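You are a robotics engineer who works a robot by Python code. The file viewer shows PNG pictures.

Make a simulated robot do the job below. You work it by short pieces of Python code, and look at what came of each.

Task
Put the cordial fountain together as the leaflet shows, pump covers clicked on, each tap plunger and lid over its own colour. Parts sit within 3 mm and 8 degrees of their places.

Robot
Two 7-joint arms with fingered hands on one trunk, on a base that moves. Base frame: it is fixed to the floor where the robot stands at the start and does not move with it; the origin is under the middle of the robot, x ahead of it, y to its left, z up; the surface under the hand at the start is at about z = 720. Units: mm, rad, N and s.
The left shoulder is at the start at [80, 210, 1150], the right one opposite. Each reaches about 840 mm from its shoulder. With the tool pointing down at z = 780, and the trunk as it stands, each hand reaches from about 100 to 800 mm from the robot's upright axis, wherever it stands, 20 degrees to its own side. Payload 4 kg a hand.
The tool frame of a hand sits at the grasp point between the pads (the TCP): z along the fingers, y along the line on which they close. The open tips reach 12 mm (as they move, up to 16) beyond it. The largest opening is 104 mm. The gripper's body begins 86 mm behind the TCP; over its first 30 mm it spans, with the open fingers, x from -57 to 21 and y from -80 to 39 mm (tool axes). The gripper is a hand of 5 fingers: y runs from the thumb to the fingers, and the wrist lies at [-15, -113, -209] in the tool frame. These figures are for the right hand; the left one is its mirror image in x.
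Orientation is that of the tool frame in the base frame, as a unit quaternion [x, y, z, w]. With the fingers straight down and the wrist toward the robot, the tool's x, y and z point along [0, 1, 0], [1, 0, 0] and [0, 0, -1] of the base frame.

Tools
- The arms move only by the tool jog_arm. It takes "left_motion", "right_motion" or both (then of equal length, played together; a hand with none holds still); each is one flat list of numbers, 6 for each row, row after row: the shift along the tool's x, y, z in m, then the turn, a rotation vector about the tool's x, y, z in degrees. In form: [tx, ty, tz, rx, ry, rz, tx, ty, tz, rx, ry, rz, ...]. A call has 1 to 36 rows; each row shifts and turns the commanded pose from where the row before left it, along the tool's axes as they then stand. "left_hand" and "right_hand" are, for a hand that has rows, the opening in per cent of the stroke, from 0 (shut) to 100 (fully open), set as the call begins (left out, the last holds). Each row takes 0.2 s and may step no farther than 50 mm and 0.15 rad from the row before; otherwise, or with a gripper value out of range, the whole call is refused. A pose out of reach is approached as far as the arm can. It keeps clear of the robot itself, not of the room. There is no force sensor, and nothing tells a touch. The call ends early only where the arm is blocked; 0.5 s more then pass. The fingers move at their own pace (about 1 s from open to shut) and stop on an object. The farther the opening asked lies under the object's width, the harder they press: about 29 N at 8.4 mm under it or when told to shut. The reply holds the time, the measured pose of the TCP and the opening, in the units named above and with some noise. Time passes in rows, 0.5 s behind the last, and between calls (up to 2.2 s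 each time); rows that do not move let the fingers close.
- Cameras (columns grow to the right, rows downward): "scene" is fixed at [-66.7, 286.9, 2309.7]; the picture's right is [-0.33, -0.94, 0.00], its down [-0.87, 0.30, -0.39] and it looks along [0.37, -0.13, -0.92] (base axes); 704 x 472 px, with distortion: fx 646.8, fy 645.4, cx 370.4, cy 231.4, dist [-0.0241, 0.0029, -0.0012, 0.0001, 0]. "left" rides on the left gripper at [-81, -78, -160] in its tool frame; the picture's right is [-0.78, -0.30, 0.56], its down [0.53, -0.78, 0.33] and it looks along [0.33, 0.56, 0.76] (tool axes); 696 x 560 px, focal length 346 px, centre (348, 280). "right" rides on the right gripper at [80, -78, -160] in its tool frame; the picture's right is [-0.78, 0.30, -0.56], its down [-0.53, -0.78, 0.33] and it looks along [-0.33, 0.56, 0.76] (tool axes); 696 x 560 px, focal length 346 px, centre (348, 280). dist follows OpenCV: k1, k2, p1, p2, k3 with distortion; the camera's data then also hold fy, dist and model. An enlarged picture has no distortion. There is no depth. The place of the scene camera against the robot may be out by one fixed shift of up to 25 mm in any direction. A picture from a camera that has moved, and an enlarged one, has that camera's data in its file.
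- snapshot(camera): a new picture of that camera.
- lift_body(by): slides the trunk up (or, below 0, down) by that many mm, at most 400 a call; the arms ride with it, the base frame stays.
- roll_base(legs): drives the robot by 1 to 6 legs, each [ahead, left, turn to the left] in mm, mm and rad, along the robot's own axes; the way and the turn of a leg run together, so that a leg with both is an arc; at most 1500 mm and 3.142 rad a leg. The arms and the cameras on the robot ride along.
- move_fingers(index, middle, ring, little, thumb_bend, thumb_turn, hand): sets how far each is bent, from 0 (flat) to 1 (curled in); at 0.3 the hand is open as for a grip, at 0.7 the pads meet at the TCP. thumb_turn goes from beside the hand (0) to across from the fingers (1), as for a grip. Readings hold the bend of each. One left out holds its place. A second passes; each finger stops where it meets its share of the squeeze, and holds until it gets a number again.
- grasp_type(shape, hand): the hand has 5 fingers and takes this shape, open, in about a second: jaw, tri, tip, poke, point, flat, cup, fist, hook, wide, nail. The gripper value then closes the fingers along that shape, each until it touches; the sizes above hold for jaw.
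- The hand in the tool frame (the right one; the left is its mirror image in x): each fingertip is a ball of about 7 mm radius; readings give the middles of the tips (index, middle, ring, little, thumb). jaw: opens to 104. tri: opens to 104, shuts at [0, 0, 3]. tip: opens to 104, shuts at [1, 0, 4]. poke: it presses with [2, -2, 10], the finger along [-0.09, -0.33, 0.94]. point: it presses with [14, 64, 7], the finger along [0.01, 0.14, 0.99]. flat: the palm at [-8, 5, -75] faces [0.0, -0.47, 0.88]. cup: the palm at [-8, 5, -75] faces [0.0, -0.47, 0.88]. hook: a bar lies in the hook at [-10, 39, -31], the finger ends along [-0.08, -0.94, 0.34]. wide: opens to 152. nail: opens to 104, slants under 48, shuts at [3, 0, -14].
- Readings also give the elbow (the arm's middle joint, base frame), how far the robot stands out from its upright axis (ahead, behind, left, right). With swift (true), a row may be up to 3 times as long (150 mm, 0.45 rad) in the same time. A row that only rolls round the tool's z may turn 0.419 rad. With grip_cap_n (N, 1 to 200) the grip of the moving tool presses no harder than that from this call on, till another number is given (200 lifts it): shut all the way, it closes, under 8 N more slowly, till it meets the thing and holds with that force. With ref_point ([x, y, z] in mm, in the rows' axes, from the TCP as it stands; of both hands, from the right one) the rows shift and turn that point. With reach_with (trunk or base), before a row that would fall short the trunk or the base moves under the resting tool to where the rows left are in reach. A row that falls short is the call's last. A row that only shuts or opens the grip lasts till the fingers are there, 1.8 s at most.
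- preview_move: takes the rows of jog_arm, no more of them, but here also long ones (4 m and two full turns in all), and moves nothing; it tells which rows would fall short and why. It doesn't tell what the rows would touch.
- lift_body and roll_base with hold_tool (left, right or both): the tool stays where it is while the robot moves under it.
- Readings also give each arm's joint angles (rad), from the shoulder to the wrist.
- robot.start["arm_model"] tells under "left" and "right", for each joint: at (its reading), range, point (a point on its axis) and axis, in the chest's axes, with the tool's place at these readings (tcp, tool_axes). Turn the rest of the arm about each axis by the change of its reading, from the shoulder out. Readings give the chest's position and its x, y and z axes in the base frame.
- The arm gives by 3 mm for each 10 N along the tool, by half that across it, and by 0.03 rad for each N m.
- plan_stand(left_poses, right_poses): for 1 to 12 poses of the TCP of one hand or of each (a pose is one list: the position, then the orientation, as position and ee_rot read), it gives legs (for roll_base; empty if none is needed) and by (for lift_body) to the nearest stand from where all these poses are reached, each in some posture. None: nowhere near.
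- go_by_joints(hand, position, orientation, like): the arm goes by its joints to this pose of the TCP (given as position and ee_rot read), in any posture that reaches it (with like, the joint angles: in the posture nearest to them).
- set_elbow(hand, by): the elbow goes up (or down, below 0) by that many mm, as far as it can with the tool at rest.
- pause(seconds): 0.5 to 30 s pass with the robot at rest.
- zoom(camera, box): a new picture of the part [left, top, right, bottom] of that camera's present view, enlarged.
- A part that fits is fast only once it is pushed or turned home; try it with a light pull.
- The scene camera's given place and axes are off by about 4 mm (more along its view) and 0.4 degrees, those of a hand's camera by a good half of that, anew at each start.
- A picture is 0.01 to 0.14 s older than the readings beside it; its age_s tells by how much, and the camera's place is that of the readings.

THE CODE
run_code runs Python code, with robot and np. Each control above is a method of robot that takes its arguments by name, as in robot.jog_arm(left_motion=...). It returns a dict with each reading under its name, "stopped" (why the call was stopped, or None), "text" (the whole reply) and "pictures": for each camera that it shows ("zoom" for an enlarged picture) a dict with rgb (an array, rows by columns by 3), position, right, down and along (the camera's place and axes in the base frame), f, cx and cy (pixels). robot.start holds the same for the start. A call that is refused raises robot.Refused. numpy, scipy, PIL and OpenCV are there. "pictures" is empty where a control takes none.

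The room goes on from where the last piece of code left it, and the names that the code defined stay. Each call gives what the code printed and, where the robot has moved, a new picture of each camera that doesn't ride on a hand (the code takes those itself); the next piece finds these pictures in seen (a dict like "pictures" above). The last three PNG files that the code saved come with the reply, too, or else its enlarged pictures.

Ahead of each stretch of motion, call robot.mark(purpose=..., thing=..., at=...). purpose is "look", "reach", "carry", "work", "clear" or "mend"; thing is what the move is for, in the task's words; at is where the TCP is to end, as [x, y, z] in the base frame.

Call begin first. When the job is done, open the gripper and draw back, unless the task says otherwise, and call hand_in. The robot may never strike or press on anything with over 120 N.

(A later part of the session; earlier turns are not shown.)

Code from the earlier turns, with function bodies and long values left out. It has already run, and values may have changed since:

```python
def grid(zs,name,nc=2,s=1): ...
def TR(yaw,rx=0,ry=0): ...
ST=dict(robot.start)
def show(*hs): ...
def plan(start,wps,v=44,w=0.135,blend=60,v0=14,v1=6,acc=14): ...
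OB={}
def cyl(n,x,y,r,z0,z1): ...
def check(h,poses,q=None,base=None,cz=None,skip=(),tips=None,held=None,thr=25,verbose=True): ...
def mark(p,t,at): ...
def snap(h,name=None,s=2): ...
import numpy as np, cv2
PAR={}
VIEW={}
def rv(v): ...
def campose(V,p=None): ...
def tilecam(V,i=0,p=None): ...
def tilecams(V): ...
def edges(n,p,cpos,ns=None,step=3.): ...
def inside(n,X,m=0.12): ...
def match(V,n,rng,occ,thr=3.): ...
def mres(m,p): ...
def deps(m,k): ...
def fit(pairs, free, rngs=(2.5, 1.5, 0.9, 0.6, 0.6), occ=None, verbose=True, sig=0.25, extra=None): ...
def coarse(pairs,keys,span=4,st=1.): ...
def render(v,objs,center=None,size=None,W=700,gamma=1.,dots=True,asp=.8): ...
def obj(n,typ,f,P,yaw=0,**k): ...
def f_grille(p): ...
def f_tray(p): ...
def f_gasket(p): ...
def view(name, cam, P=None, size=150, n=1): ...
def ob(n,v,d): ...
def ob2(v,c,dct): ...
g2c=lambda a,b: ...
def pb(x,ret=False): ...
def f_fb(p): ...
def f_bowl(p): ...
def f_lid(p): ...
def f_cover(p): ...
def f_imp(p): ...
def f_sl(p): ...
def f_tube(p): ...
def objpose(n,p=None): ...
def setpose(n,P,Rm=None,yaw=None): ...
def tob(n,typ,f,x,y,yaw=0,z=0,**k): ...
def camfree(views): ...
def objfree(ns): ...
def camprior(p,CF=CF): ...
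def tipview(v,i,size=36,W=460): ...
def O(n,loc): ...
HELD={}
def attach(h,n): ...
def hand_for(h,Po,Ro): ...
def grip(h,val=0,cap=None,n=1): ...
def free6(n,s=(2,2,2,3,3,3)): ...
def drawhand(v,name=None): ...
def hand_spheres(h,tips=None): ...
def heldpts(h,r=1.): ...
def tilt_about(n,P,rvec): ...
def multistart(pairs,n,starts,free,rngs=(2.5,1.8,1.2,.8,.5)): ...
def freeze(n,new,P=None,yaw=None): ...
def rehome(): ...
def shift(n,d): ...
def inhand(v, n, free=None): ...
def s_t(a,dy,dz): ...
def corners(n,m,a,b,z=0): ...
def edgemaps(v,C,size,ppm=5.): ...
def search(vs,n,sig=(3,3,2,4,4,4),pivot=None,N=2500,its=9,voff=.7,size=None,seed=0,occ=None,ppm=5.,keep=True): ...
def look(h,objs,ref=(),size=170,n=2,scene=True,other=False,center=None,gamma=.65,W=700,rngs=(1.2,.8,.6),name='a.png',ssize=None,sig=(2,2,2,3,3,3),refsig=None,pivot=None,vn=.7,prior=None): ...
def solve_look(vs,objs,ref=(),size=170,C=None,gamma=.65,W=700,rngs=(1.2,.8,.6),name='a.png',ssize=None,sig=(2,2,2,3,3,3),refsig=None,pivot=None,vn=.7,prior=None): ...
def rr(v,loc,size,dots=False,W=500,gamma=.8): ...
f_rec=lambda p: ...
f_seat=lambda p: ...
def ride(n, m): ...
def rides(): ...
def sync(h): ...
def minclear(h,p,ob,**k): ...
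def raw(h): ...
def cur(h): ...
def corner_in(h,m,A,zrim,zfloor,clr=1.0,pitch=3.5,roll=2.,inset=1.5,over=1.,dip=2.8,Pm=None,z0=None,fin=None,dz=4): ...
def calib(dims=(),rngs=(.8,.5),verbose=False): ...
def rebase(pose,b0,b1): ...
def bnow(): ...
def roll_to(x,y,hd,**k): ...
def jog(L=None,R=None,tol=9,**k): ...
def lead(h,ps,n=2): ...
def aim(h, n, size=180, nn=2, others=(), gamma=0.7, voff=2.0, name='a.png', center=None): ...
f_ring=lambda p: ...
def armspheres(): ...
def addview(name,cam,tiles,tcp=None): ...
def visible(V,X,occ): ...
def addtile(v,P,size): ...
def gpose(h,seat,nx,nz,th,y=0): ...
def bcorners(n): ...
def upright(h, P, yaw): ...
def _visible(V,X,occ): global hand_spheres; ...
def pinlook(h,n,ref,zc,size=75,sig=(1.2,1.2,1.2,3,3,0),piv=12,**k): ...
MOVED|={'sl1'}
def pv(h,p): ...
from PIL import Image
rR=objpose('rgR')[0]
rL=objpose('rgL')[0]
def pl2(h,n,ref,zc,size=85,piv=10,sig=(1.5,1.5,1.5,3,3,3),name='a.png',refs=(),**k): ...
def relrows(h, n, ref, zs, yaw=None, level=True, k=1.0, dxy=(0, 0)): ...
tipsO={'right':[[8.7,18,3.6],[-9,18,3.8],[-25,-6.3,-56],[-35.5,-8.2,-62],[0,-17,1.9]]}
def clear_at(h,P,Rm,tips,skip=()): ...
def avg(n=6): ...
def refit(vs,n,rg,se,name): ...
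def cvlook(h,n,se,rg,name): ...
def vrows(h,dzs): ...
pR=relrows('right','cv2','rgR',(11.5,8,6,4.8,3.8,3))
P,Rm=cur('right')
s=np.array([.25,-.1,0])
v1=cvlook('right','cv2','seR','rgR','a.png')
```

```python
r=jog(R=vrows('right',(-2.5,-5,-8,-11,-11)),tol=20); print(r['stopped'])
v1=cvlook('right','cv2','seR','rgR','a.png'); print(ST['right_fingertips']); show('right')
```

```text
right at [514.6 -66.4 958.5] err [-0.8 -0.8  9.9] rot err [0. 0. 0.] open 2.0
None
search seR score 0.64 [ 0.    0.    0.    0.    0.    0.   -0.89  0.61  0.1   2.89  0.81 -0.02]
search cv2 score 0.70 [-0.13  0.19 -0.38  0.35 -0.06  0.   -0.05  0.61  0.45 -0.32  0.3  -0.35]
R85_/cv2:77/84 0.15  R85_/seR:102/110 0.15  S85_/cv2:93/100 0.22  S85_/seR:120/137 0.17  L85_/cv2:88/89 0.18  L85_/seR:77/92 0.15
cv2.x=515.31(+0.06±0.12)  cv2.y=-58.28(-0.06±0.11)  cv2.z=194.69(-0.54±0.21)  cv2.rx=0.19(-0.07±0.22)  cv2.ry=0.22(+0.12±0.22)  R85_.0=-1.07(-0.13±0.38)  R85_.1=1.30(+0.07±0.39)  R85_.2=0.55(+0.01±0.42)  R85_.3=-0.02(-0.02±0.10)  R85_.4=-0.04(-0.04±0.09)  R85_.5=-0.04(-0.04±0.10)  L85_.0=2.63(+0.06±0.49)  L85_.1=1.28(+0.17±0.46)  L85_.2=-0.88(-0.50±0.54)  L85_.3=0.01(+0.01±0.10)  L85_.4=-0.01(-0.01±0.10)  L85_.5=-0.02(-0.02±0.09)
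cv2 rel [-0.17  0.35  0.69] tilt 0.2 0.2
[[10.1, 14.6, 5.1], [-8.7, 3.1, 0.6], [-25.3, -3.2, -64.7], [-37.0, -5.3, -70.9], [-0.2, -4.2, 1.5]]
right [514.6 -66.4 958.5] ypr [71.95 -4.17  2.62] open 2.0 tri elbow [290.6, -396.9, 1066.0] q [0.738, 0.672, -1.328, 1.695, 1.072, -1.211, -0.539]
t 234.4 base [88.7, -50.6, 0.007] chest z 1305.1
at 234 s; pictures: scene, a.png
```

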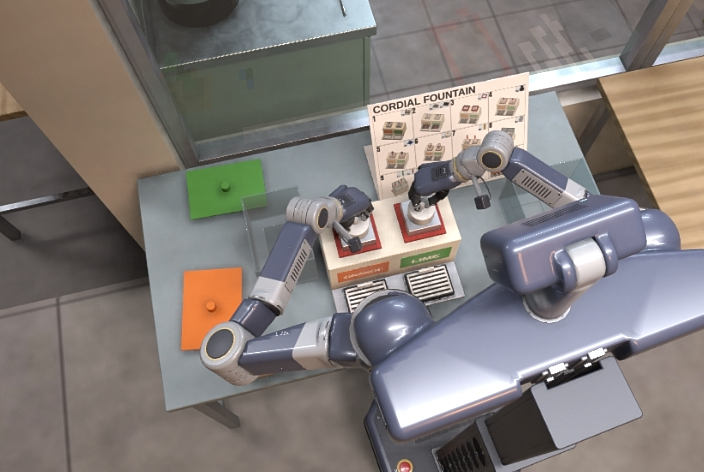

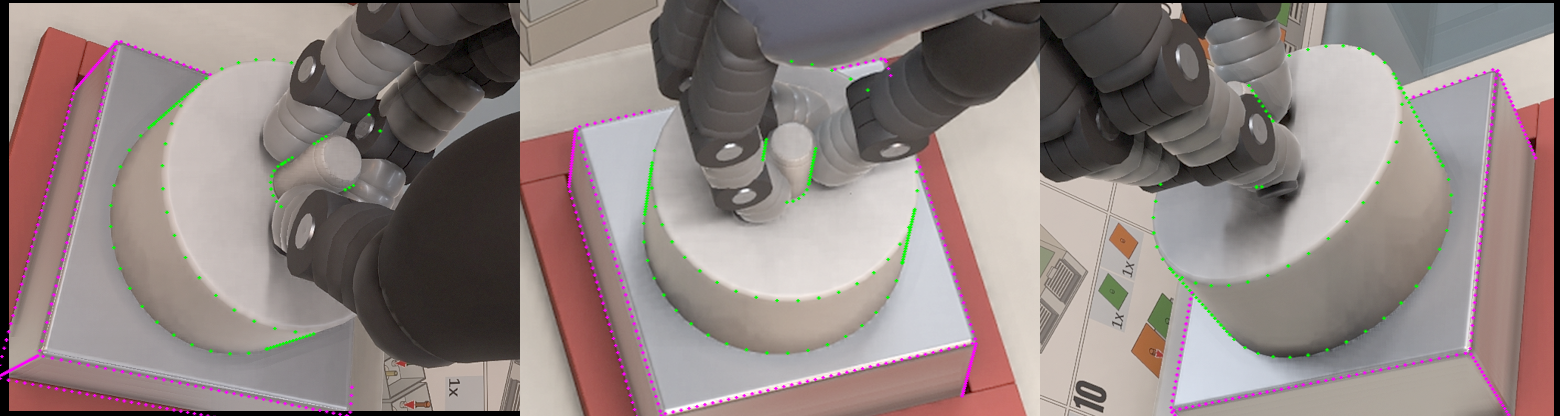

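```python
r=jog(R=vrows('right',(5,10,13.5,16,18,18)),tol=25); print(r['stopped'])
v1=cvlook('right','cv2','seR','rgR','a.png'); print(ST['right_fingertips']); show('right')
```

```text
right at [513.7 -64.9 965.4] err [ -0.9   1.5 -11.1] rot err [0. 0. 0.] open 1.9
None
search seR score 0.64 [ 0.    0.    0.    0.    0.    0.   -0.84  0.04  1.31  2.33  0.8  -1.56]
search cv2 score 0.52 [-0.01  0.2   5.93 -1.03 -1.93  0.    0.11 -0.16 -0.13  0.14  0.12 -0.73]
R86_/cv2:73/82 0.15  R86_/seR:112/120 0.14  S86_/cv2:92/101 0.22  S86_/seR:117/136 0.16  L86_/cv2:87/91 0.19  L86_/seR:76/92 0.15
cv2.x=515.74(-0.23±0.12)  cv2.y=-58.38(+0.06±0.12)  cv2.z=200.76(+0.13±0.23)  cv2.rx=-1.39(-0.55±0.23)  cv2.ry=-2.15(-0.44±0.23)  R86_.0=-1.20(-0.46±0.40)  R86_.1=0.20(+0.33±0.40)  R86_.2=1.00(-0.17±0.44)  R86_.3=0.00(+0.00±0.09)  R86_.4=-0.06(-0.06±0.09)  R86_.5=-0.07(-0.07±0.10)  L86_.0=2.29(-0.19±0.49)  L86_.1=1.24(+0.33±0.46)  L86_.2=-2.52(-0.23±0.55)  L86_.3=-0.01(-0.01±0.10)  L86_.4=0.02(+0.02±0.10)  L86_.5=-0.05(-0.05±0.09)
cv2 rel [0.27 0.25 6.76] tilt -1.4 -2.2
[[10.1, 14.6, 5.1], [-8.7, 3.1, 0.6], [-25.3, -3.2, -64.7], [-37.0, -5.3, -70.9], [-0.2, -4.2, 1.5]]
right [513.7 -64.9 965.4] ypr [71.95 -4.07  2.61] open 1.9 tri elbow [292.1, -394.5, 1069.0] q [0.73, 0.684, -1.316, 1.716, 1.073, -1.236, -0.515]
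t 235.8 base [88.7, -50.5, 0.007] chest z 1305.6
at 236 s; pictures: scene, a.png
```

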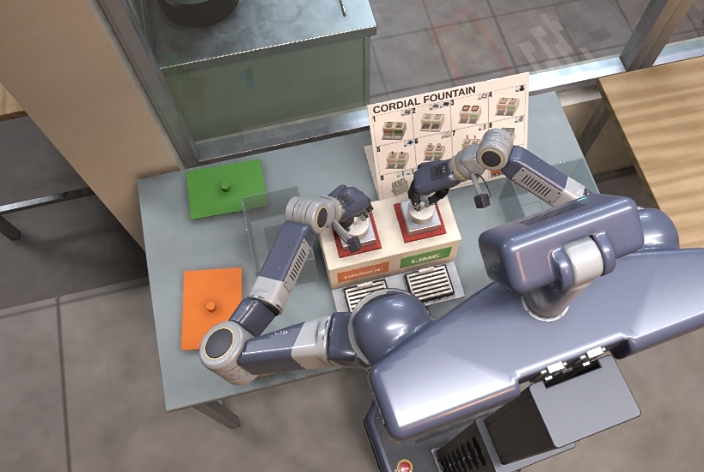

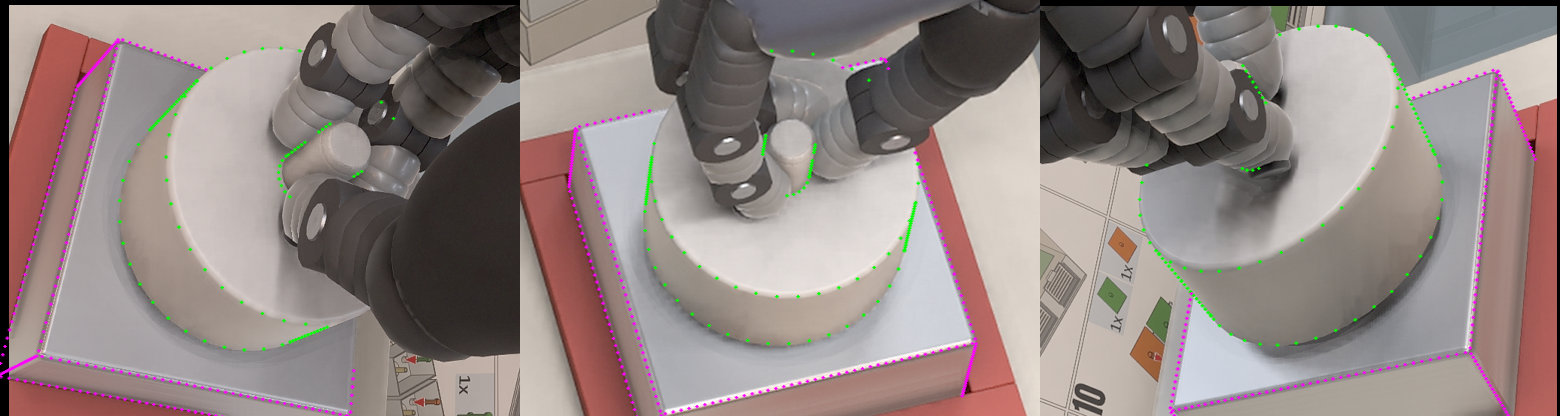

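```python
print(VIEW['R86_'].keys())
def handz(v):
    t=VIEW[v]['tiles'][0] if 'tiles' in VIEW[v] else None
    c=t
    R_=np.array([c['right'],c['down'],c['along']]).T
    h='right' if v[0]=='R' else 'left'
    return np.array(c['position'])+np.array([PAR[f'{v}.{i}'] for i in range(3)])
try:
    for v,cmd,z in [('L70_',13.2,13.18),('L72_',3,2.33),('L75_',-2.5,.46),('L77_',-9.5,.2),('L79_',3.5,.25),('L80_',1.5,.25),('L81_',5.5,.24),('L82_',5.5,.24),('L83_',1.5,.24),('L86_',1.5,.24)]:
        p=handz(v); print(v,cmd,z,p, 'cam-cmd',round(p[2]-cmd,2),'cam-cover',round(p[2]-z,2))
    for v,cmd,z in [('R69_',12.92,12.92),('R71_',3,5.21),('R73_',1,3.9),('R74_',-6,.95),('R76_',-12,.63),('R78_',1,.67),('R80_',4,5.55),('R81_',15.35,15.35),('R83_',3,3.73),('R84_',-2,1.6),('R85_',-13,.69),('R86_',5,6.76)]:
        p=handz(v); print(v,cmd,z,p, 'cam-cmd',round(p[2]-cmd,2),'cam-cover',round(p[2]-z,2))
except Exception as e:
    print(e, {k:type(x) for k,x in VIEW['R86_'].items()})
```

```text
dict_keys(['cam', 'tiles', 'pos', 'R', 'tcp', 'name', 'tips', 'hands', 'arms'])
L70_ 13.2 13.18 [ 417.51  137.13 1130.29] cam-cmd 1117.09 cam-cover 1117.11
L72_ 3 2.33 [ 415.59  136.98 1117.82] cam-cmd 1114.82 cam-cover 1115.49
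L75_ -2.5 0.46 [ 415.21  137.04 1116.15] cam-cmd 1118.65 cam-cover 1115.69
L77_ -9.5 0.2 [ 414.12  137.11 1114.74] cam-cmd 1124.24 cam-cover 1114.54
L79_ 3.5 0.25 [ 416.02  137.68 1116.86] cam-cmd 1113.36 cam-cover 1116.61
L80_ 1.5 0.25 [ 415.7   136.97 1115.83] cam-cmd 1114.33 cam-cover 1115.58
L81_ 5.5 0.24 [ 416.32  137.41 1116.26] cam-cmd 1110.76 cam-cover 1116.02
L82_ 5.5 0.24 [ 416.21  137.72 1116.18] cam-cmd 1110.68 cam-cover 1115.94
L83_ 1.5 0.24 [ 416.38  135.45 1115.76] cam-cmd 1114.26 cam-cover 1115.52
L86_ 1.5 0.24 [ 416.39  136.74 1114.78] cam-cmd 1113.28 cam-cover 1114.54
R69_ 12.92 12.92 [ 415.68 -118.53 1127.71] cam-cmd 1114.79 cam-cover 1114.79
R71_ 3 5.21 [ 414.55 -120.09 1118.54] cam-cmd 1115.54 cam-cover 1113.33
R73_ 1 3.9 [ 416.15 -119.91 1117.35] cam-cmd 1116.35 cam-cover 1113.45
R74_ -6 0.95 [ 415.78 -118.86 1114.82] cam-cmd 1120.82 cam-cover 1113.87
R76_ -12 0.63 [ 414.75 -119.12 1114.02] cam-cmd 1126.02 cam-cover 1113.39
R78_ 1 0.67 [ 416.53 -119.05 1116.03] cam-cmd 1115.03 cam-cover 1115.36
R80_ 4 5.55 [ 416.12 -118.88 1121.42] cam-cmd 1117.42 cam-cover 1115.87
R81_ 15.35 15.35 [ 417.1  -128.51 1128.08] cam-cmd 1112.73 cam-cover 1112.73
R83_ 3 3.73 [ 418.25 -126.28 1118.51] cam-cmd 1115.51 cam-cover 1114.78
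R84_ -2 1.6 [ 419.23 -127.3  1115.99] cam-cmd 1117.99 cam-cover 1114.39
R85_ -13 0.69 [ 417.83 -128.4  1113.35] cam-cmd 1126.35 cam-cover 1112.66
R86_ 5 6.76 [ 417.7 -127.  1122.5] cam-cmd 1117.5 cam-cover 1115.74
at 236 s; pictures: none, as the robot has not moved
```

```python
mark('mend','pump cover',cur('right')[0]+[0,0,-6])
pR=relrows('right','cv2','rgR',(10,13,14,11,8,6,4.5,3,1.5,0),dxy=(-.1,.2))
jog(R=pR,tol=20); sync('right')
v1=cvlook('right','cv2','seR','rgR','a.png'); print(ST['right_fingertips'],handz(v1[0])); show('right')
```

```text
right at [515.  -65.8 960. ] err [-0.04  0.25  1.49] rot err [ 0.04 -0.05  0.05] open 2.0
search seR score 0.64 [ 0.    0.    0.    0.    0.    0.   -1.43 -0.56  1.35  2.06  1.58 -0.66]
search cv2 score 0.66 [-0.23 -0.13  1.28  0.12  0.08  0.    0.75  0.55  0.35 -0.56 -0.27 -0.5 ]
R87_/cv2:80/83 0.19  R87_/seR:90/113 0.25  S87_/cv2:95/99 0.22  S87_/seR:119/135 0.16  L87_/cv2:77/88 0.18  L87_/seR:83/92 0.23
cv2.x=515.24(+0.15±0.12)  cv2.y=-58.32(-0.06±0.12)  cv2.z=196.52(-0.25±0.23)  cv2.rx=0.10(-0.03±0.23)  cv2.ry=0.21(+0.15±0.23)  R87_.0=-0.29(+0.39±0.41)  R87_.1=0.15(+0.16±0.41)  R87_.2=1.25(-0.46±0.52)  R87_.3=-0.05(-0.05±0.10)  R87_.4=0.01(+0.01±0.10)  R87_.5=0.04(+0.04±0.10)  L87_.0=1.64(+0.14±0.50)  L87_.1=1.06(-0.25±0.48)  L87_.2=-1.29(-0.13±0.56)  L87_.3=0.05(+0.05±0.10)  L87_.4=-0.05(-0.05±0.10)  L87_.5=-0.04(-0.04±0.10)
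cv2 rel [-0.24  0.31  2.52] tilt 0.1 0.2
[[10.1, 14.6, 5.1], [-8.7, 3.1, 0.6], [-25.3, -3.2, -64.7], [-37.0, -5.3, -70.9], [-0.2, -4.2, 1.5]] [ 424.61 -131.85 1117.65]
right [515.  -65.8 960. ] ypr [71.78 -4.73  5.08] open 2.0 tri elbow [292.1, -395.6, 1066.6] q [0.731, 0.672, -1.299, 1.672, 1.119, -1.234, -0.555]
t 238.2 base [88.8, -50.6, 0.007] chest z 1305.6
at 238 s; pictures: scene, a.png
```

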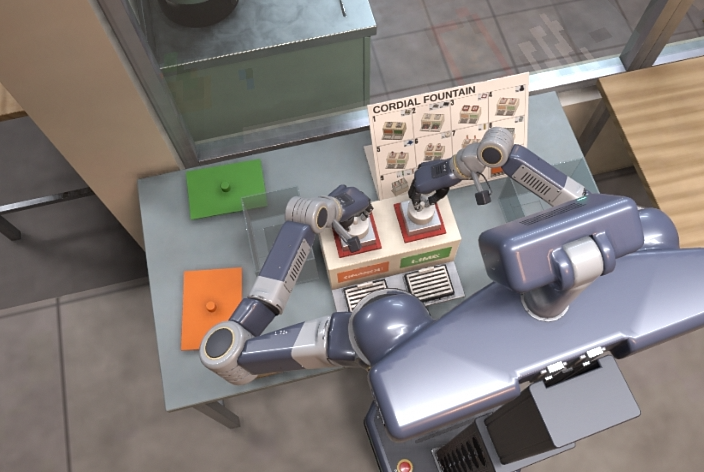

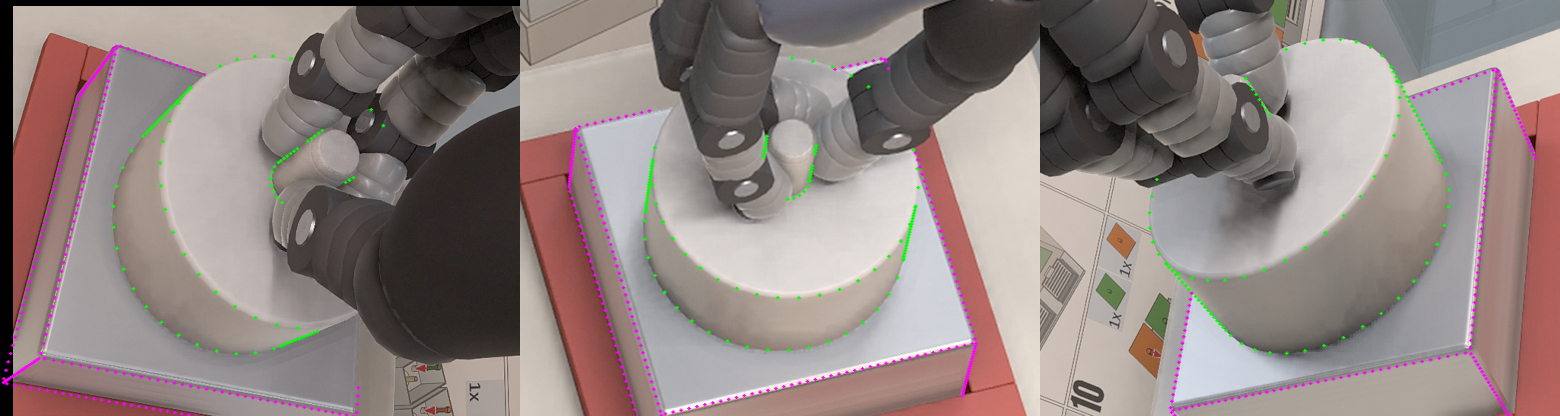

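```python
mark('work','pump cover',cur('right')[0]+[0,0,-2])
r=jog(R=vrows('right',(-2,-4.5,-7.5,-11,-14,-15,-15)),tol=25); print(r['stopped'])
v1=cvlook('right','cv2','seR','rgR','a.png'); print(ST['right_fingertips'],handz(v1[0])); show('right')
```

```text
right at [515.2 -67.6 958.5] err [ 0.2 -1.8 13.5] rot err [0. 0. 0.] open 2.5
None
search seR score 0.65 [ 0.    0.    0.    0.    0.    0.   -0.14  0.63  1.06  1.    1.   -0.7 ]
search cv2 score 0.71 [-0.    0.06 -1.4  -0.    0.24  0.   -0.24  0.61  0.26 -0.25  0.3  -0.45]
R88_/cv2:73/82 0.13  R88_/seR:89/106 0.12  S88_/cv2:95/99 0.21  S88_/seR:122/138 0.17  L88_/cv2:90/91 0.19  L88_/seR:78/91 0.16
cv2.x=515.29(+0.13±0.12)  cv2.y=-58.31(-0.05±0.11)  cv2.z=194.69(-0.43±0.21)  cv2.rx=0.16(+0.06±0.22)  cv2.ry=0.28(-0.17±0.21)  R88_.0=-0.28(+0.10±0.39)  R88_.1=1.59(+0.34±0.39)  R88_.2=0.06(-1.26±0.46)  R88_.3=-0.02(-0.02±0.10)  R88_.4=-0.07(-0.07±0.09)  R88_.5=-0.04(-0.04±0.10)  L88_.0=0.74(-0.01±0.49)  L88_.1=1.57(+0.27±0.46)  L88_.2=-1.41(-0.26±0.54)  L88_.3=-0.00(-0.00±0.10)  L88_.4=-0.00(-0.00±0.10)  L88_.5=-0.03(-0.03±0.09)
cv2 rel [-0.19  0.32  0.69] tilt 0.2 0.3
[[10.9, 14.9, 5.3], [-8.7, 3.1, 0.6], [-25.3, -3.2, -64.7], [-37.0, -5.3, -70.9], [1.3, -3.2, 0.1]] [ 423.72 -134.71 1113.76]
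right [515.2 -67.6 958.5] ypr [71.78 -4.96  4.99] open 2.5 tri elbow [290.3, -396.0, 1064.2] q [0.737, 0.663, -1.299, 1.662, 1.122, -1.225, -0.574]
t 239.6 base [88.7, -50.7, 0.007] chest z 1306.0
at 240 s; pictures: scene, a.png
```

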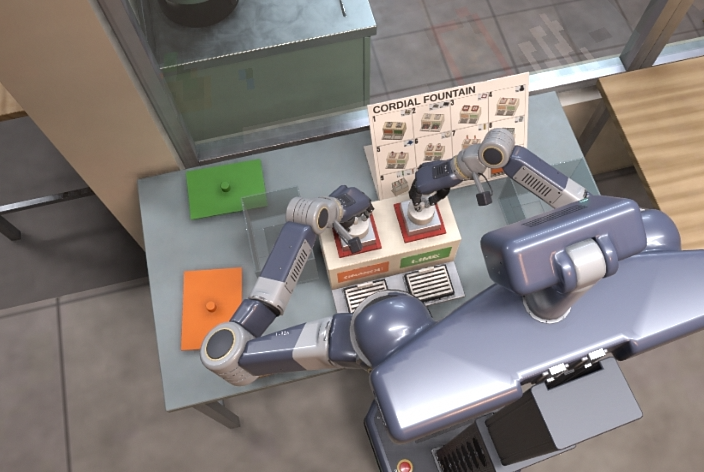

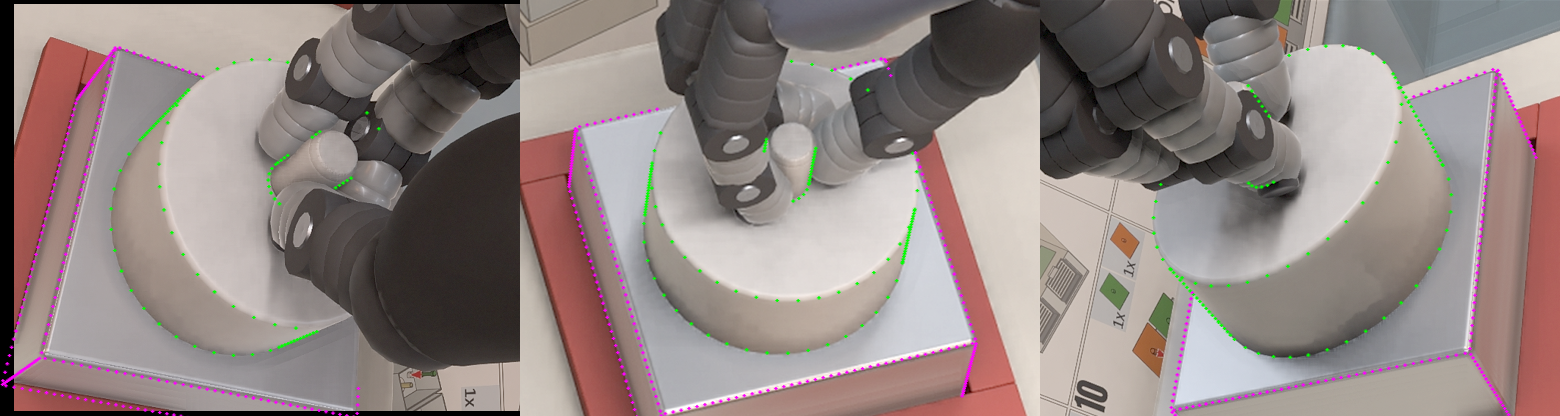

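```python
r=jog(R=vrows('right',(5,10,14,16.5,18.2,18.2)),tol=25); print(r['stopped'])
v1=cvlook('right','cv2','seR','rgR','a.png'); print(ST['right_fingertips'],handz(v1[0])); show('right')
```

```text
right at [514.9 -66.9 959.2] err [ -0.3   0.7 -17.5] rot err [0. 0. 0.] open 1.8
None
search seR score 0.66 [ 0.    0.    0.    0.    0.    0.    0.13  0.17  0.69  2.33  0.03 -0.15]
search cv2 score 0.71 [-0.15 -0.02  0.6  -0.02  0.11  0.   -0.22  0.15  0.08 -0.3   0.25 -0.36]
R89_/cv2:71/80 0.14  R89_/seR:106/113 0.17  S89_/cv2:94/98 0.20  S89_/seR:120/137 0.17  L89_/cv2:88/97 0.14  L89_/seR:70/89 0.24
cv2.x=515.18(+0.08±0.12)  cv2.y=-58.43(-0.09±0.12)  cv2.z=195.01(-0.28±0.21)  cv2.rx=-0.02(-0.17±0.22)  cv2.ry=0.29(-0.10±0.22)  R89_.0=-0.30(-0.21±0.39)  R89_.1=0.38(+0.07±0.40)  R89_.2=0.71(-0.06±0.44)  R89_.3=-0.04(-0.04±0.10)  R89_.4=-0.08(-0.08±0.09)  R89_.5=-0.04(-0.04±0.10)  L89_.0=1.96(-0.07±0.49)  L89_.1=0.12(-0.15±0.46)  L89_.2=-0.76(-0.26±0.54)  L89_.3=0.02(+0.02±0.10)  L89_.4=0.01(+0.01±0.10)  L89_.5=0.01(+0.01±0.10)
cv2 rel [-0.3   0.2   1.01] tilt -0.0 0.3
[[10.1, 14.5, 4.0], [-8.7, 3.1, 0.6], [-25.3, -3.2, -64.7], [-37.0, -5.3, -70.9], [0.7, -4.1, 2.0]] [ 425.   -131.22 1117.11]
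right [514.9 -66.9 959.2] ypr [71.83 -4.85  5.05] open 1.8 tri elbow [295.7, -396.2, 1068.5] q [0.733, 0.682, -1.309, 1.674, 1.124, -1.23, -0.546]
t 241.0 base [88.8, -50.5, 0.007] chest z 1305.7
at 241 s; pictures: scene, a.png
```

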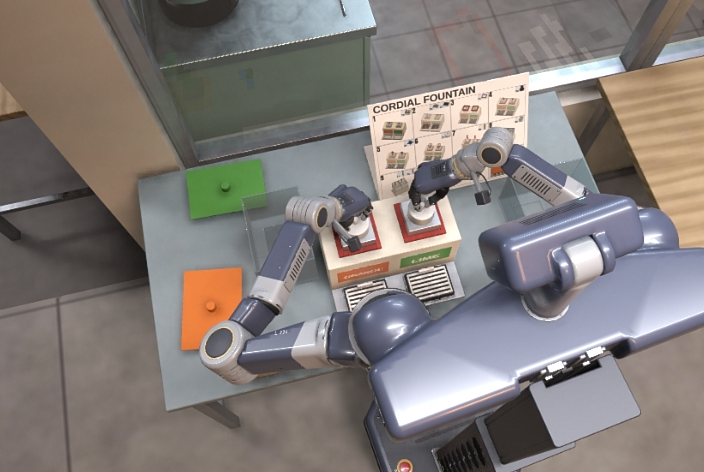

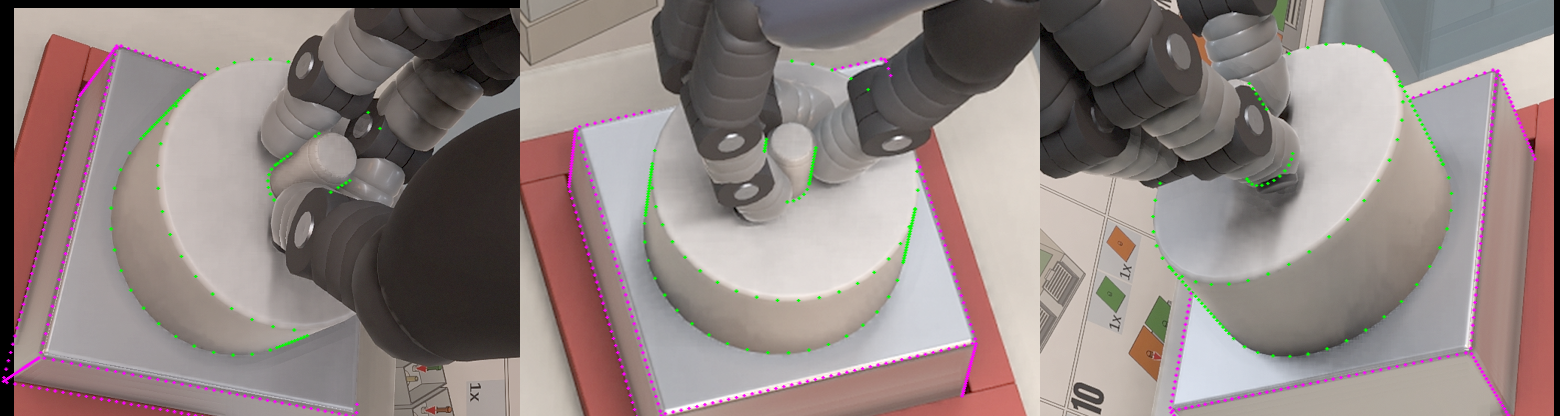

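```python
keep={k:PAR[k] for k in PAR if k.startswith(('cv2.','cv1.'))}
for v in('S76_','S78_','S84_','S85_','S87_','S88_','S89_'):
    for k,x in zip(('x','y','z','rx','ry'),(515.29,-58.31,194.69,.16,.28)): PAR['cv2.'+k]=x
    fit([(v,'cv2')],{'cv2.z':3.},rngs=(1.4,1,.6,.45),verbose=False); print(v,round(PAR['cv2.z'],2))
for v in('L76_','L78_','L85_','L88_','L89_'):
    for k,x in zip(('x','y','z','rx','ry'),(515.29,-58.31,194.69,.16,.28)): PAR['cv2.'+k]=x
    fit([(v,'seR')],{f'{v}.{i}':.5 for i in range(3)},rngs=(.6,.45),verbose=False)
    fit([(v,'cv2')],{'cv2.z':3.},rngs=(1,.6,.45),verbose=False); print(v,round(PAR['cv2.z'],2))
PAR.update(keep)
C=rR+[-15,20,3]
grid([render(v,[],W=760,gamma=.6,center=C,size=80) for v in('L88_','L89_')]+[render(v,[],W=760,gamma=.6,center=rL+[-20,-15,3],size=80) for v in('R82_',)]+[render('L87_',[],W=760,gamma=.6,center=C,size=80)],'a.png',nc=2)
```

```text
S76_ 194.5
S78_ 194.58
S84_ 194.58
S85_ 194.56
S87_ 196.52
S88_ 194.65
S89_ 194.65
L76_ 194.63
L78_ 194.7
L85_ 194.66
L88_ 194.62
L89_ 194.78
at 241 s; pictures: a.png
```

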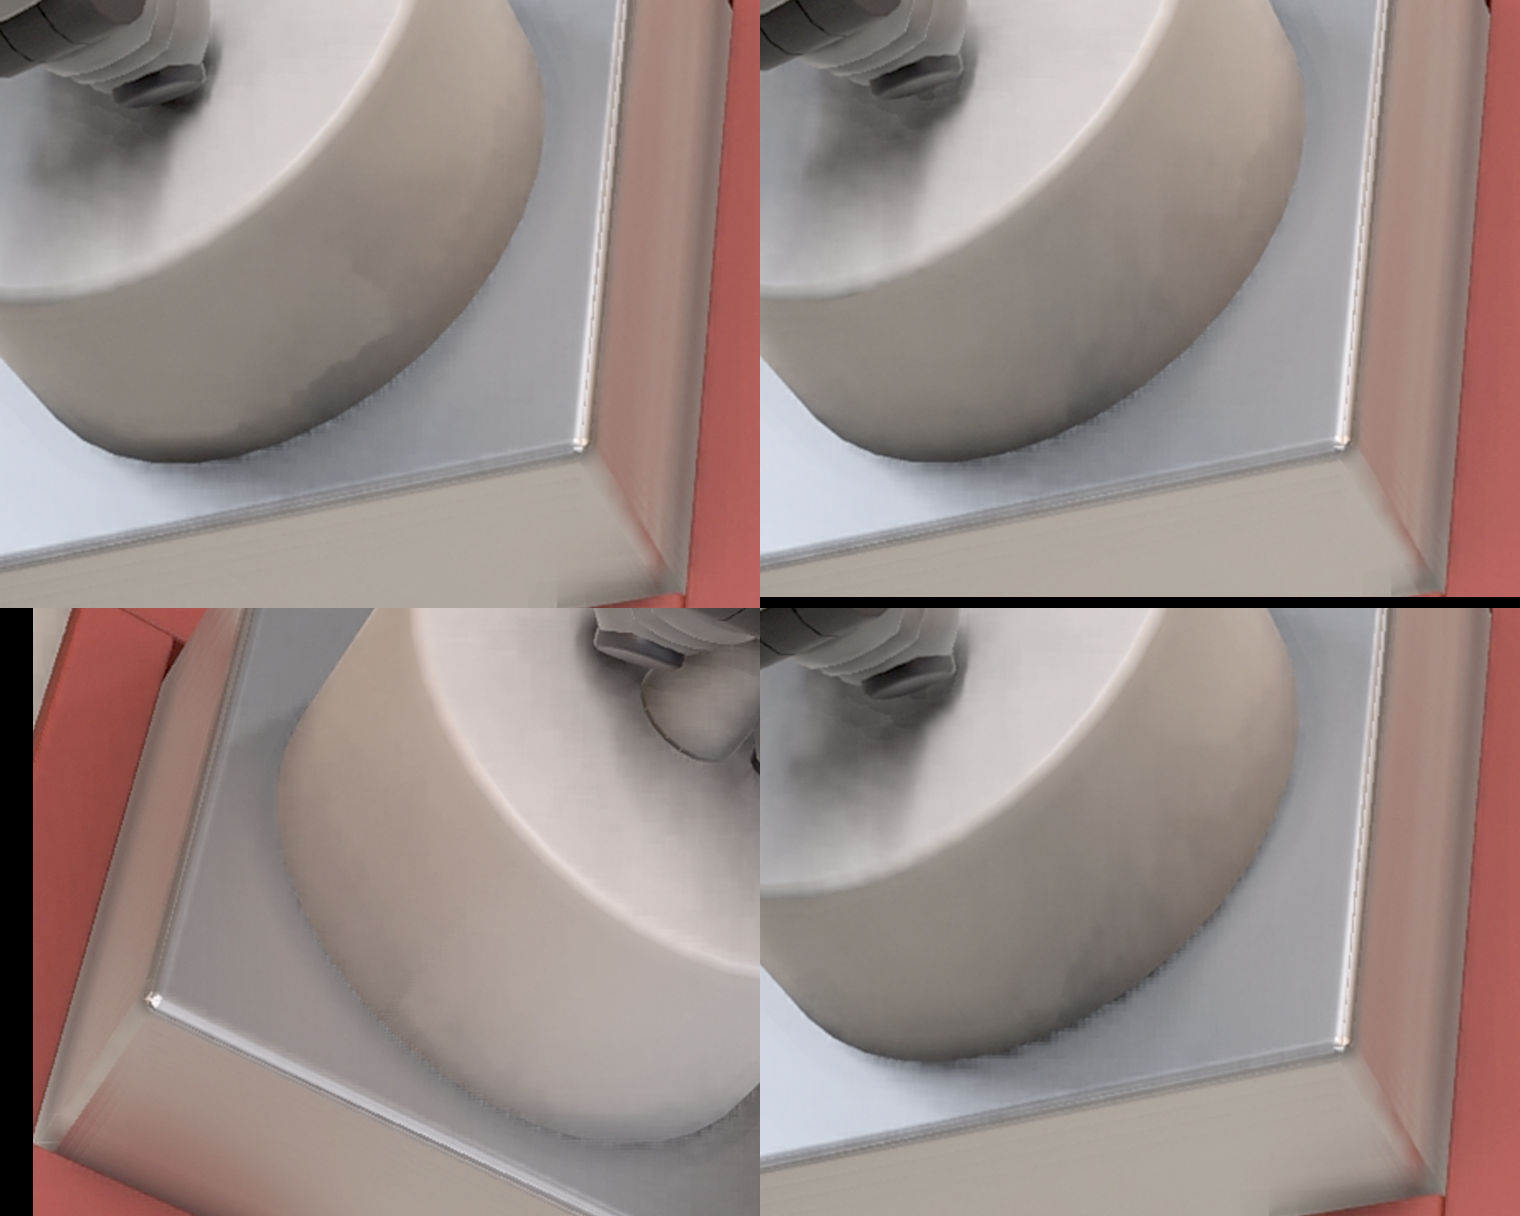

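```python
mark('clear','pump cover',cur('right')[0]+[0,0,45])
jog(R=vrows('right',(-1.2,-2,-2,-2)),rh=32,tol=20); HELD.pop('right',None)
setpose('cv2',rR+[-.2,.32,.65],yaw=0); setpose('cv1',rL+[-.1,-.3,.25],yaw=0)
cyl('coverR',rR[0],rR[1],32,913,944); cyl('coverL',rL[0],rL[1],32,913,944); cyl('pinR',rR[0],rR[1],6,913,965); cyl('pinL',rL[0],rL[1],6,913,965)
t1=objpose('tb1')[0]; t2=objpose('tb2')[0]
for k in('tube1','tube2','plO','plG'): print(k,OB[k])
PR,RR=cur('right'); PL,RL=cur('left')
for yaw in(-30,-10,15,40):
    pL=plan(cur('left'),[(PL+[0,0,50],RL,25),((420,330,985),TR((yaw-62)/2),100),(t1+[0,0,190],TR(yaw),50),(t1+[0,0,66],TR(yaw))])
    check('left',pL,tips=tipsO['left'],skip=('tube1','pinL','coverL'),thr=35); print(pv('left',pL))
for P,y in(((440,-230,975),55),((460,-240,965),55),((470,-250,965),45)):
    pR=plan(cur('right'),[(PR+[0,0,45],RR,25),(P,TR(y))]); check('right',pR,tips=tipsO['right'],skip=('pinR','coverR')); print(pv('right',pR))
```

```text
right at [516.6 -64.4 960.4] err [1.7 2.5 3.2] rot err [0. 0. 0.] open 30.7
tube1 ('c', array([339. , 455. , 763.5]), 9, 42.5)
tube2 ('c', array([334. , 400. , 763.5]), 9, 42.5)
plO ('c', array([328. , 341. , 794.5]), 13, 73.5)
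plG ('c', array([323. , 286. , 794.5]), 13, 73.5)
left 16 rows; ik err 0.1 q_end [ 1.8   1.31 -2.47  1.16  2.79 -0.64 -2.03] elbow [  85.  443. 1241.] near {'hand/tube2': (22.0, 14, 22)}
every row is in reach
left 16 rows; ik err 75.6 q_end [ 1.85  1.35 -2.55  1.31  2.84 -0.33 -2.02] elbow [  74.  442. 1254.] near {'hand/tube2': (29.8, 14, 23)}
every row is in reach
left 17 rows; ik err 47.5 q_end [ 1.85  1.36 -2.55  1.49  2.15  0.12 -0.71] elbow [  73.  442. 1257.] near {'hand/tube2': (32.6, 16, 49)}
every row is in reach
left 20 rows; ik err 58.8 q_end [ 1.85  1.32 -2.55  1.6  -0.28 -0.48  2.07] elbow [  73.  440. 1247.] near {'hand/tube2': (21.3, 19, 49)}
every row is in reach
right 9 rows; ik err 0.1 q_end [ 1.7   0.53 -1.67  2.12  0.98 -1.48 -0.64] elbow [ 132. -409. 1046.] near {}
every row is in reach
right 9 rows; ik err 0.1 q_end [ 1.61  0.53 -1.58  2.03  1.   -1.46 -0.68] elbow [ 144. -412. 1046.] near {}
every row is in reach
right 9 rows; ik err 0.1 q_end [ 1.66  0.5  -1.6   2.05  0.89 -1.43 -0.55] elbow [ 138. -401. 1041.] near {}
every row is in reach
at 242 s; pictures: scene
```

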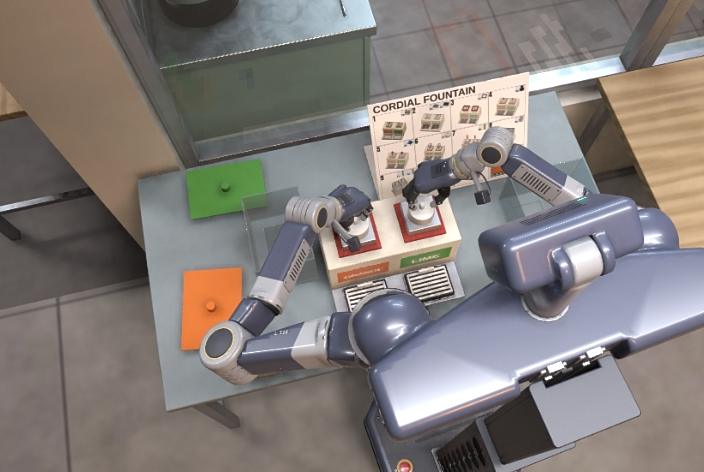

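```python
yL=-32
pL=plan(cur('left'),[(PL+[0,0,50],RL,25),((420,330,975),TR(-47),100),(t1+[0,0,180],TR(yL),40),(t1+[0,0,110],TR(yL))])
pR=plan(cur('right'),[(PR+[0,0,45],RR,25),((465,-245,965),TR(52))],v=26,w=.09)
check('left',pL,tips=tipsO['left'],skip=('pinL','coverL'),thr=35)
mark('reach','yellow tube',t1+[0,0,66])
jog(L=pL,R=pR,lh=34,tol=12)
offL,vL=aim('left','tb1',size=150,nn=1,name='b.png',center=t1+[0,0,45],voff=2.5,others=['tb2'])
print(offL); show()
Image.fromarray(np.hstack([robot.snapshot(camera=h)['pictures'][h]['rgb'] for h in('left','right')])).save('a.png')
```

```text
left 15 rows; ik err 0.1 q_end [ 1.81  1.44 -2.47  1.28  2.8  -0.66 -1.99] elbow [  81.  447. 1281.] near {'hand/tube1': (19.5, 14, 30), 'hand/tube2': (32.1, 14, 23)}
left at [337.4 454.3 834.2] err [ 0.21  0.56 -0.84] rot err [-0.04 -0.16 -0.26] open 34.2
right at [ 463.6 -246.2  964.6] err [-1.4 -1.2 -0.4] rot err [-0.18  0.18  0.08] open 31.3
search tb1 score 0.82 [-0.99 -0.39  2.04  0.    0.    0.  ]
L90_/tb1:133/142 0.14  L90_/tb2:104/114 0.13
L90_.0=0.93(-0.07±0.38)  L90_.1=0.45(+0.06±0.31)  L90_.2=-1.79(+0.25±0.32)  L90_.3=-0.03(-0.03±0.07)  L90_.4=0.02(+0.02±0.09)  L90_.5=-0.00(-0.00±0.09)
[ 0.93  0.45 -1.79]
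left [337.4 454.3 834.2] ypr [-32.09  -0.05   0.02] open 34.2 tri elbow [66.9, 446.8, 1266.4] q [1.859, 1.396, -2.391, 1.285, 2.649, -0.682, -1.897]
right [ 463.6 -246.2  964.6] ypr [52.03  0.09  0.01] open 31.3 tri elbow [142.3, -408.5, 1044.2] q [1.625, 0.536, -1.578, 2.026, 0.986, -1.449, -0.651]
t 246.2 base [88.8, -50.6, 0.007] chest z 1304.1
at 246 s; pictures: scene, b.png, a.png
```

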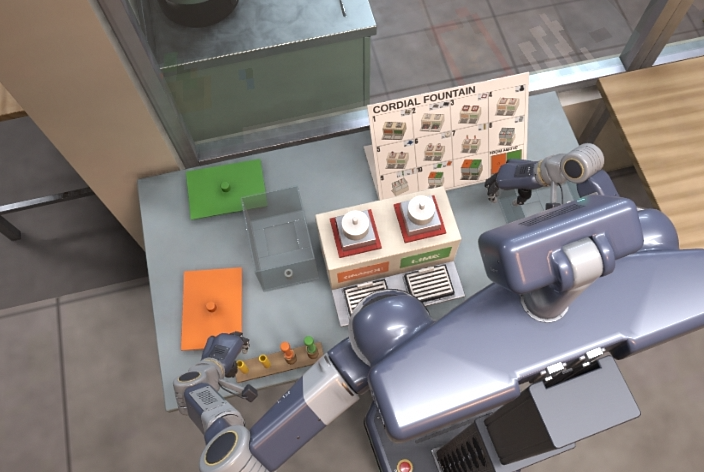

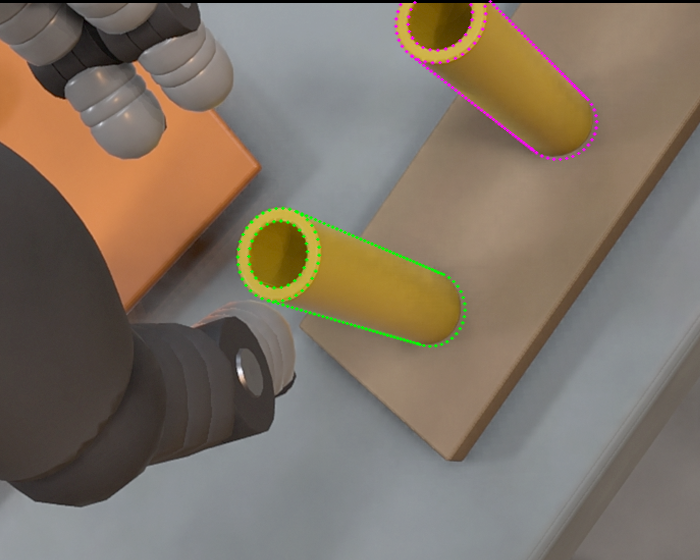

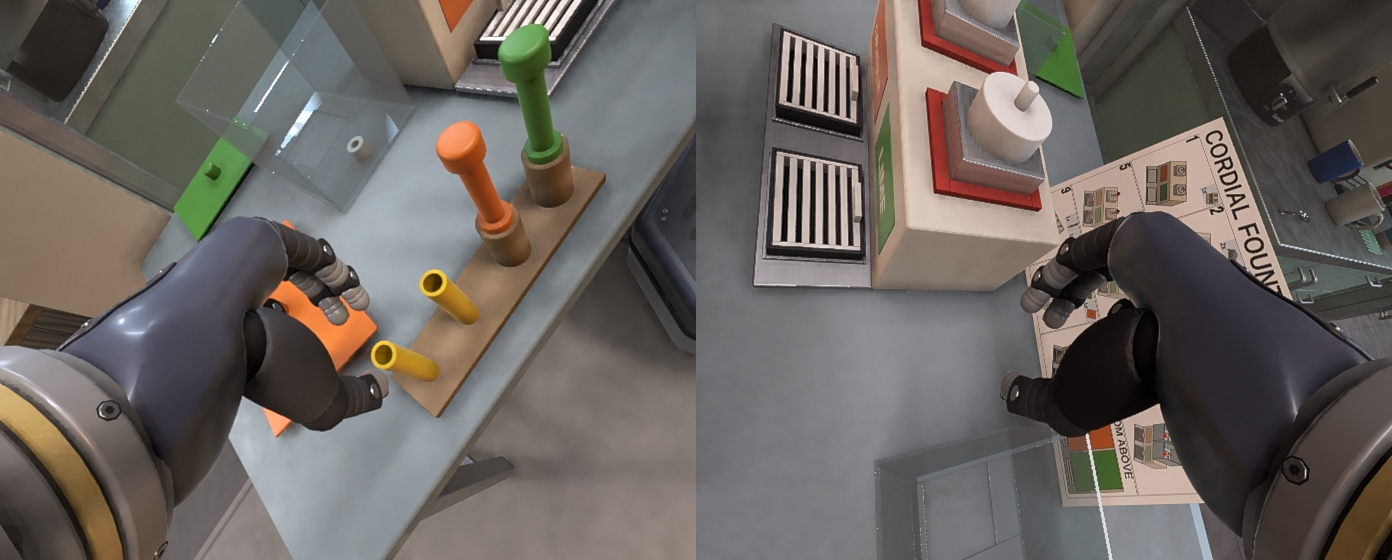

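```python
view('Lp1_','left',[325,313,795],200,2); view('Sp1_','scene',[325,313,795],170,1)
for i in range(6): PAR[f'Lp1_.{i}']=PAR[f'{vL}.{i}']
gL=t1+[0,0,77.2-10]-offL-TR(yL)@[0,1.8,0]
pL=plan(cur('left'),[(gL+[0,0,22],TR(yL),10),(gL,TR(yL))],v=16,v0=10,v1=4)
jog(L=pL)
grip('left',0,cap=8)
vs=look('left',['tb1'],size=130,n=1,scene=True,sig=(1,1,.7,2,2,0),name='b.png',center=t1+[0,0,45],ssize=130,pivot=t1+[0,0,20])
attach('left','tb1'); print(HELD['left'][1],HELD['left'][2][:,2])
```

```text
left at [336.3 454.6 794.7] err [1.56 0.36 0.66] rot err [-0.02 -0.05 -0.09] open 34.2
left open 6.6 tips [[-9.2, 7.5, 5.6], [9.0, 10.2, 4.2], [25.5, -6.8, -62.1], [36.6, -8.2, -67.3], [-0.2, -16.0, 2.9]] at [335.7 452.7 793.6]
search tb1 score 0.80 [-0.02 -0.39 -0.54 -0.17 -0.43  0.   -0.23  0.56 -0.14]
L91_/tb1:96/99 0.14  S91_/tb1:52/53 0.13
tb1.x=337.29(-0.04±0.21)  tb1.y=453.33(+0.04±0.14)  tb1.z=5.37(-0.09±0.61)  tb1.rx=-0.15(+0.02±0.12)  tb1.ry=-0.45(-0.02±0.18)  L91_.0=-0.19(+0.04±0.48)  L91_.1=0.56(-0.00±0.38)  L91_.2=-0.03(+0.10±0.58)  L91_.3=0.02(+0.02±0.09)  L91_.4=0.01(+0.01±0.10)  L91_.5=-0.00(-0.00±0.11)
[ 1.36  0.95 69.19] [-0.   -0.01 -1.  ]
at 250 s; pictures: scene, b.png
```

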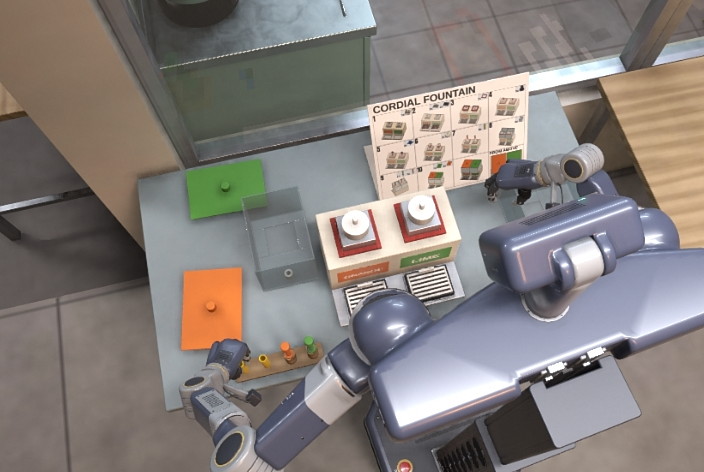

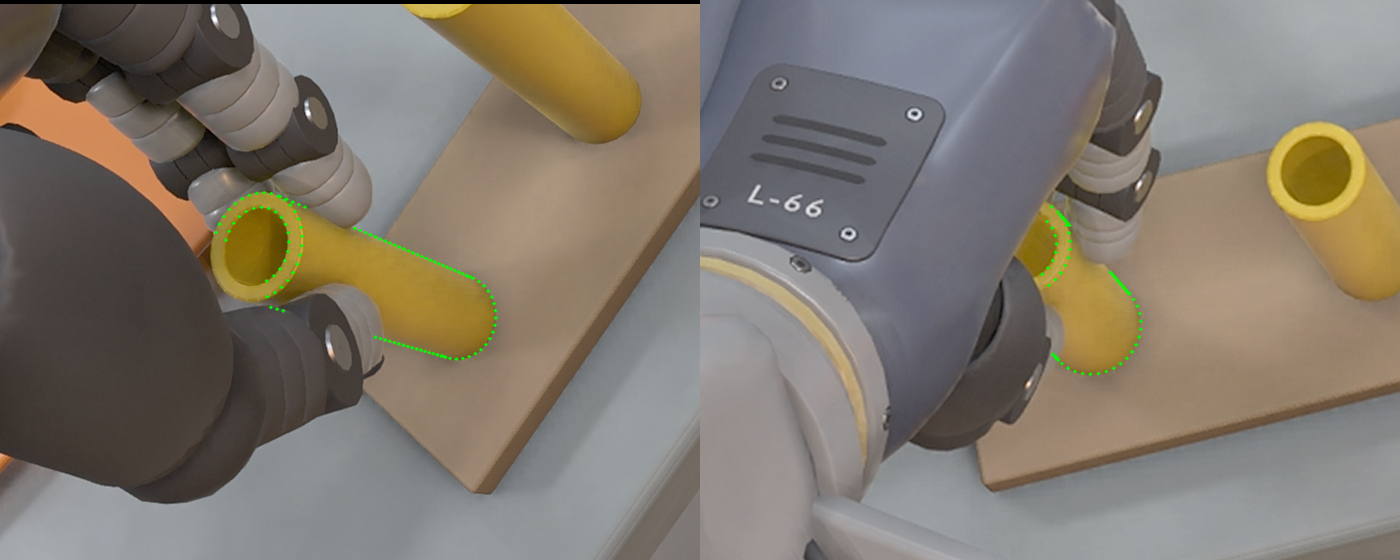

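```python
MOVED.add('tb1') if isinstance(MOVED,set) else MOVED.append('tb1')
OB.pop('tube1',None)
PL,RL=cur('left'); sR=objpose('cv2')[0]+[0,0,30.3]; sL=objpose('cv1')[0]+[0,0,30.3]
eL=upright('left',sR+[0,0,28],-55)
p0=plan(cur('left'),[(PL+[0,0,50],RL)],v=14,v0=4,acc=4,v1=14)
pL=p0+plan(p0[-1],[(PL+[0,0,110],RL,40),((410,350,1020),TR(-42),90),((480,60,1065),TR(-52),60),(eL[0]+[0,0,22],eL[1],20),eL],v0=22)
check('left',pL,held=heldpts('left'),thr=30); print(pv('left',pL))
mark('carry','yellow tube',eL[0]-[0,0,28])
jog(L=pL,tol=12); sync('left')
def tblook(n,cv,zc=55,name='a.png',sig=(2,2,1.5,2.5,2.5,0),other=True):
    vs=look('left',[n],[cv],size=170,n=1,sig=sig,scene=True,other=other,gamma=.65,center=O(cv,(0,0,zc)),ssize=170,vn=1.3,W=520,pivot=O(n,(0,0,62)),rngs=(.9,.6,.45),name=name)
    print(n,'rel stub foot',objpose(n)[0]-O(cv,(0,0,30.3)),'tilt',round(PAR[n+'.rx'],1),round(PAR[n+'.ry'],1)); return vs
v1=tblook('tb1','cv2',75); print(ST['left_fingertips'])
```

```text
left 23 rows; ik err 41.8 q_end [ 0.28  2.12 -2.41  1.84  2.84 -0.04 -0.66] elbow [ 400.  243. 1474.] near {'hand/tube2': (19.4, 0, 21), 'held/table': (8.8, 0, 34), 'held/pinR': (6.0, 22, 93), 'held/coverR': (27.0, 22, 34)}
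every row is in reach
left at [ 516.2  -56.9 1041.8] err [2.2  1.75 0.61] rot err [-0.16  0.09  0.17] open 3.4
search cv2 score 0.68 [ 0.    0.    0.    0.    0.    0.    0.26  1.81 -0.47 -0.65  2.28 -0.91]
search tb1 score 0.65 [-1.55  2.14  1.02 -1.6   2.1   0.    0.01 -0.68 -0.02  0.72 -0.62  0.24]
L92_/tb1:90/93 0.16  L92_/cv2:104/107 0.21  S92_/tb1:34/43 0.19  S92_/cv2:89/103 0.26  R92_/tb1:47/63 0.23  R92_/cv2:103/120 0.15
tb1.x=512.73(-0.89±0.18)  tb1.y=-55.59(+0.64±0.10)  tb1.z=255.31(+0.66±0.28)  tb1.rx=-1.54(+0.12±0.17)  tb1.ry=2.29(+0.16±0.28)  L92_.0=0.04(-0.23±0.52)  L92_.1=1.32(+0.19±0.45)  L92_.2=-0.60(-0.12±0.56)  L92_.3=0.07(+0.07±0.09)  L92_.4=-0.03(-0.03±0.10)  L92_.5=0.01(+0.01±0.12)  R92_.0=-0.28(-0.35±0.56)  R92_.1=2.42(+0.75±0.55)  R92_.2=-1.03(-0.36±0.59)  R92_.3=-0.00(-0.00±0.10)  R92_.4=0.02(+0.02±0.10)  R92_.5=0.03(+0.03±0.11)
tb1 rel stub foot [-2.55  2.72 30.36] tilt -1.5 2.3
[[-8.5, 6.4, 3.7], [8.3, 9.0, 5.0], [25.1, -3.5, -65.7], [37.1, -6.0, -71.2], [0.2, -14.3, 3.8]]
at 255 s; pictures: scene, a.png
```

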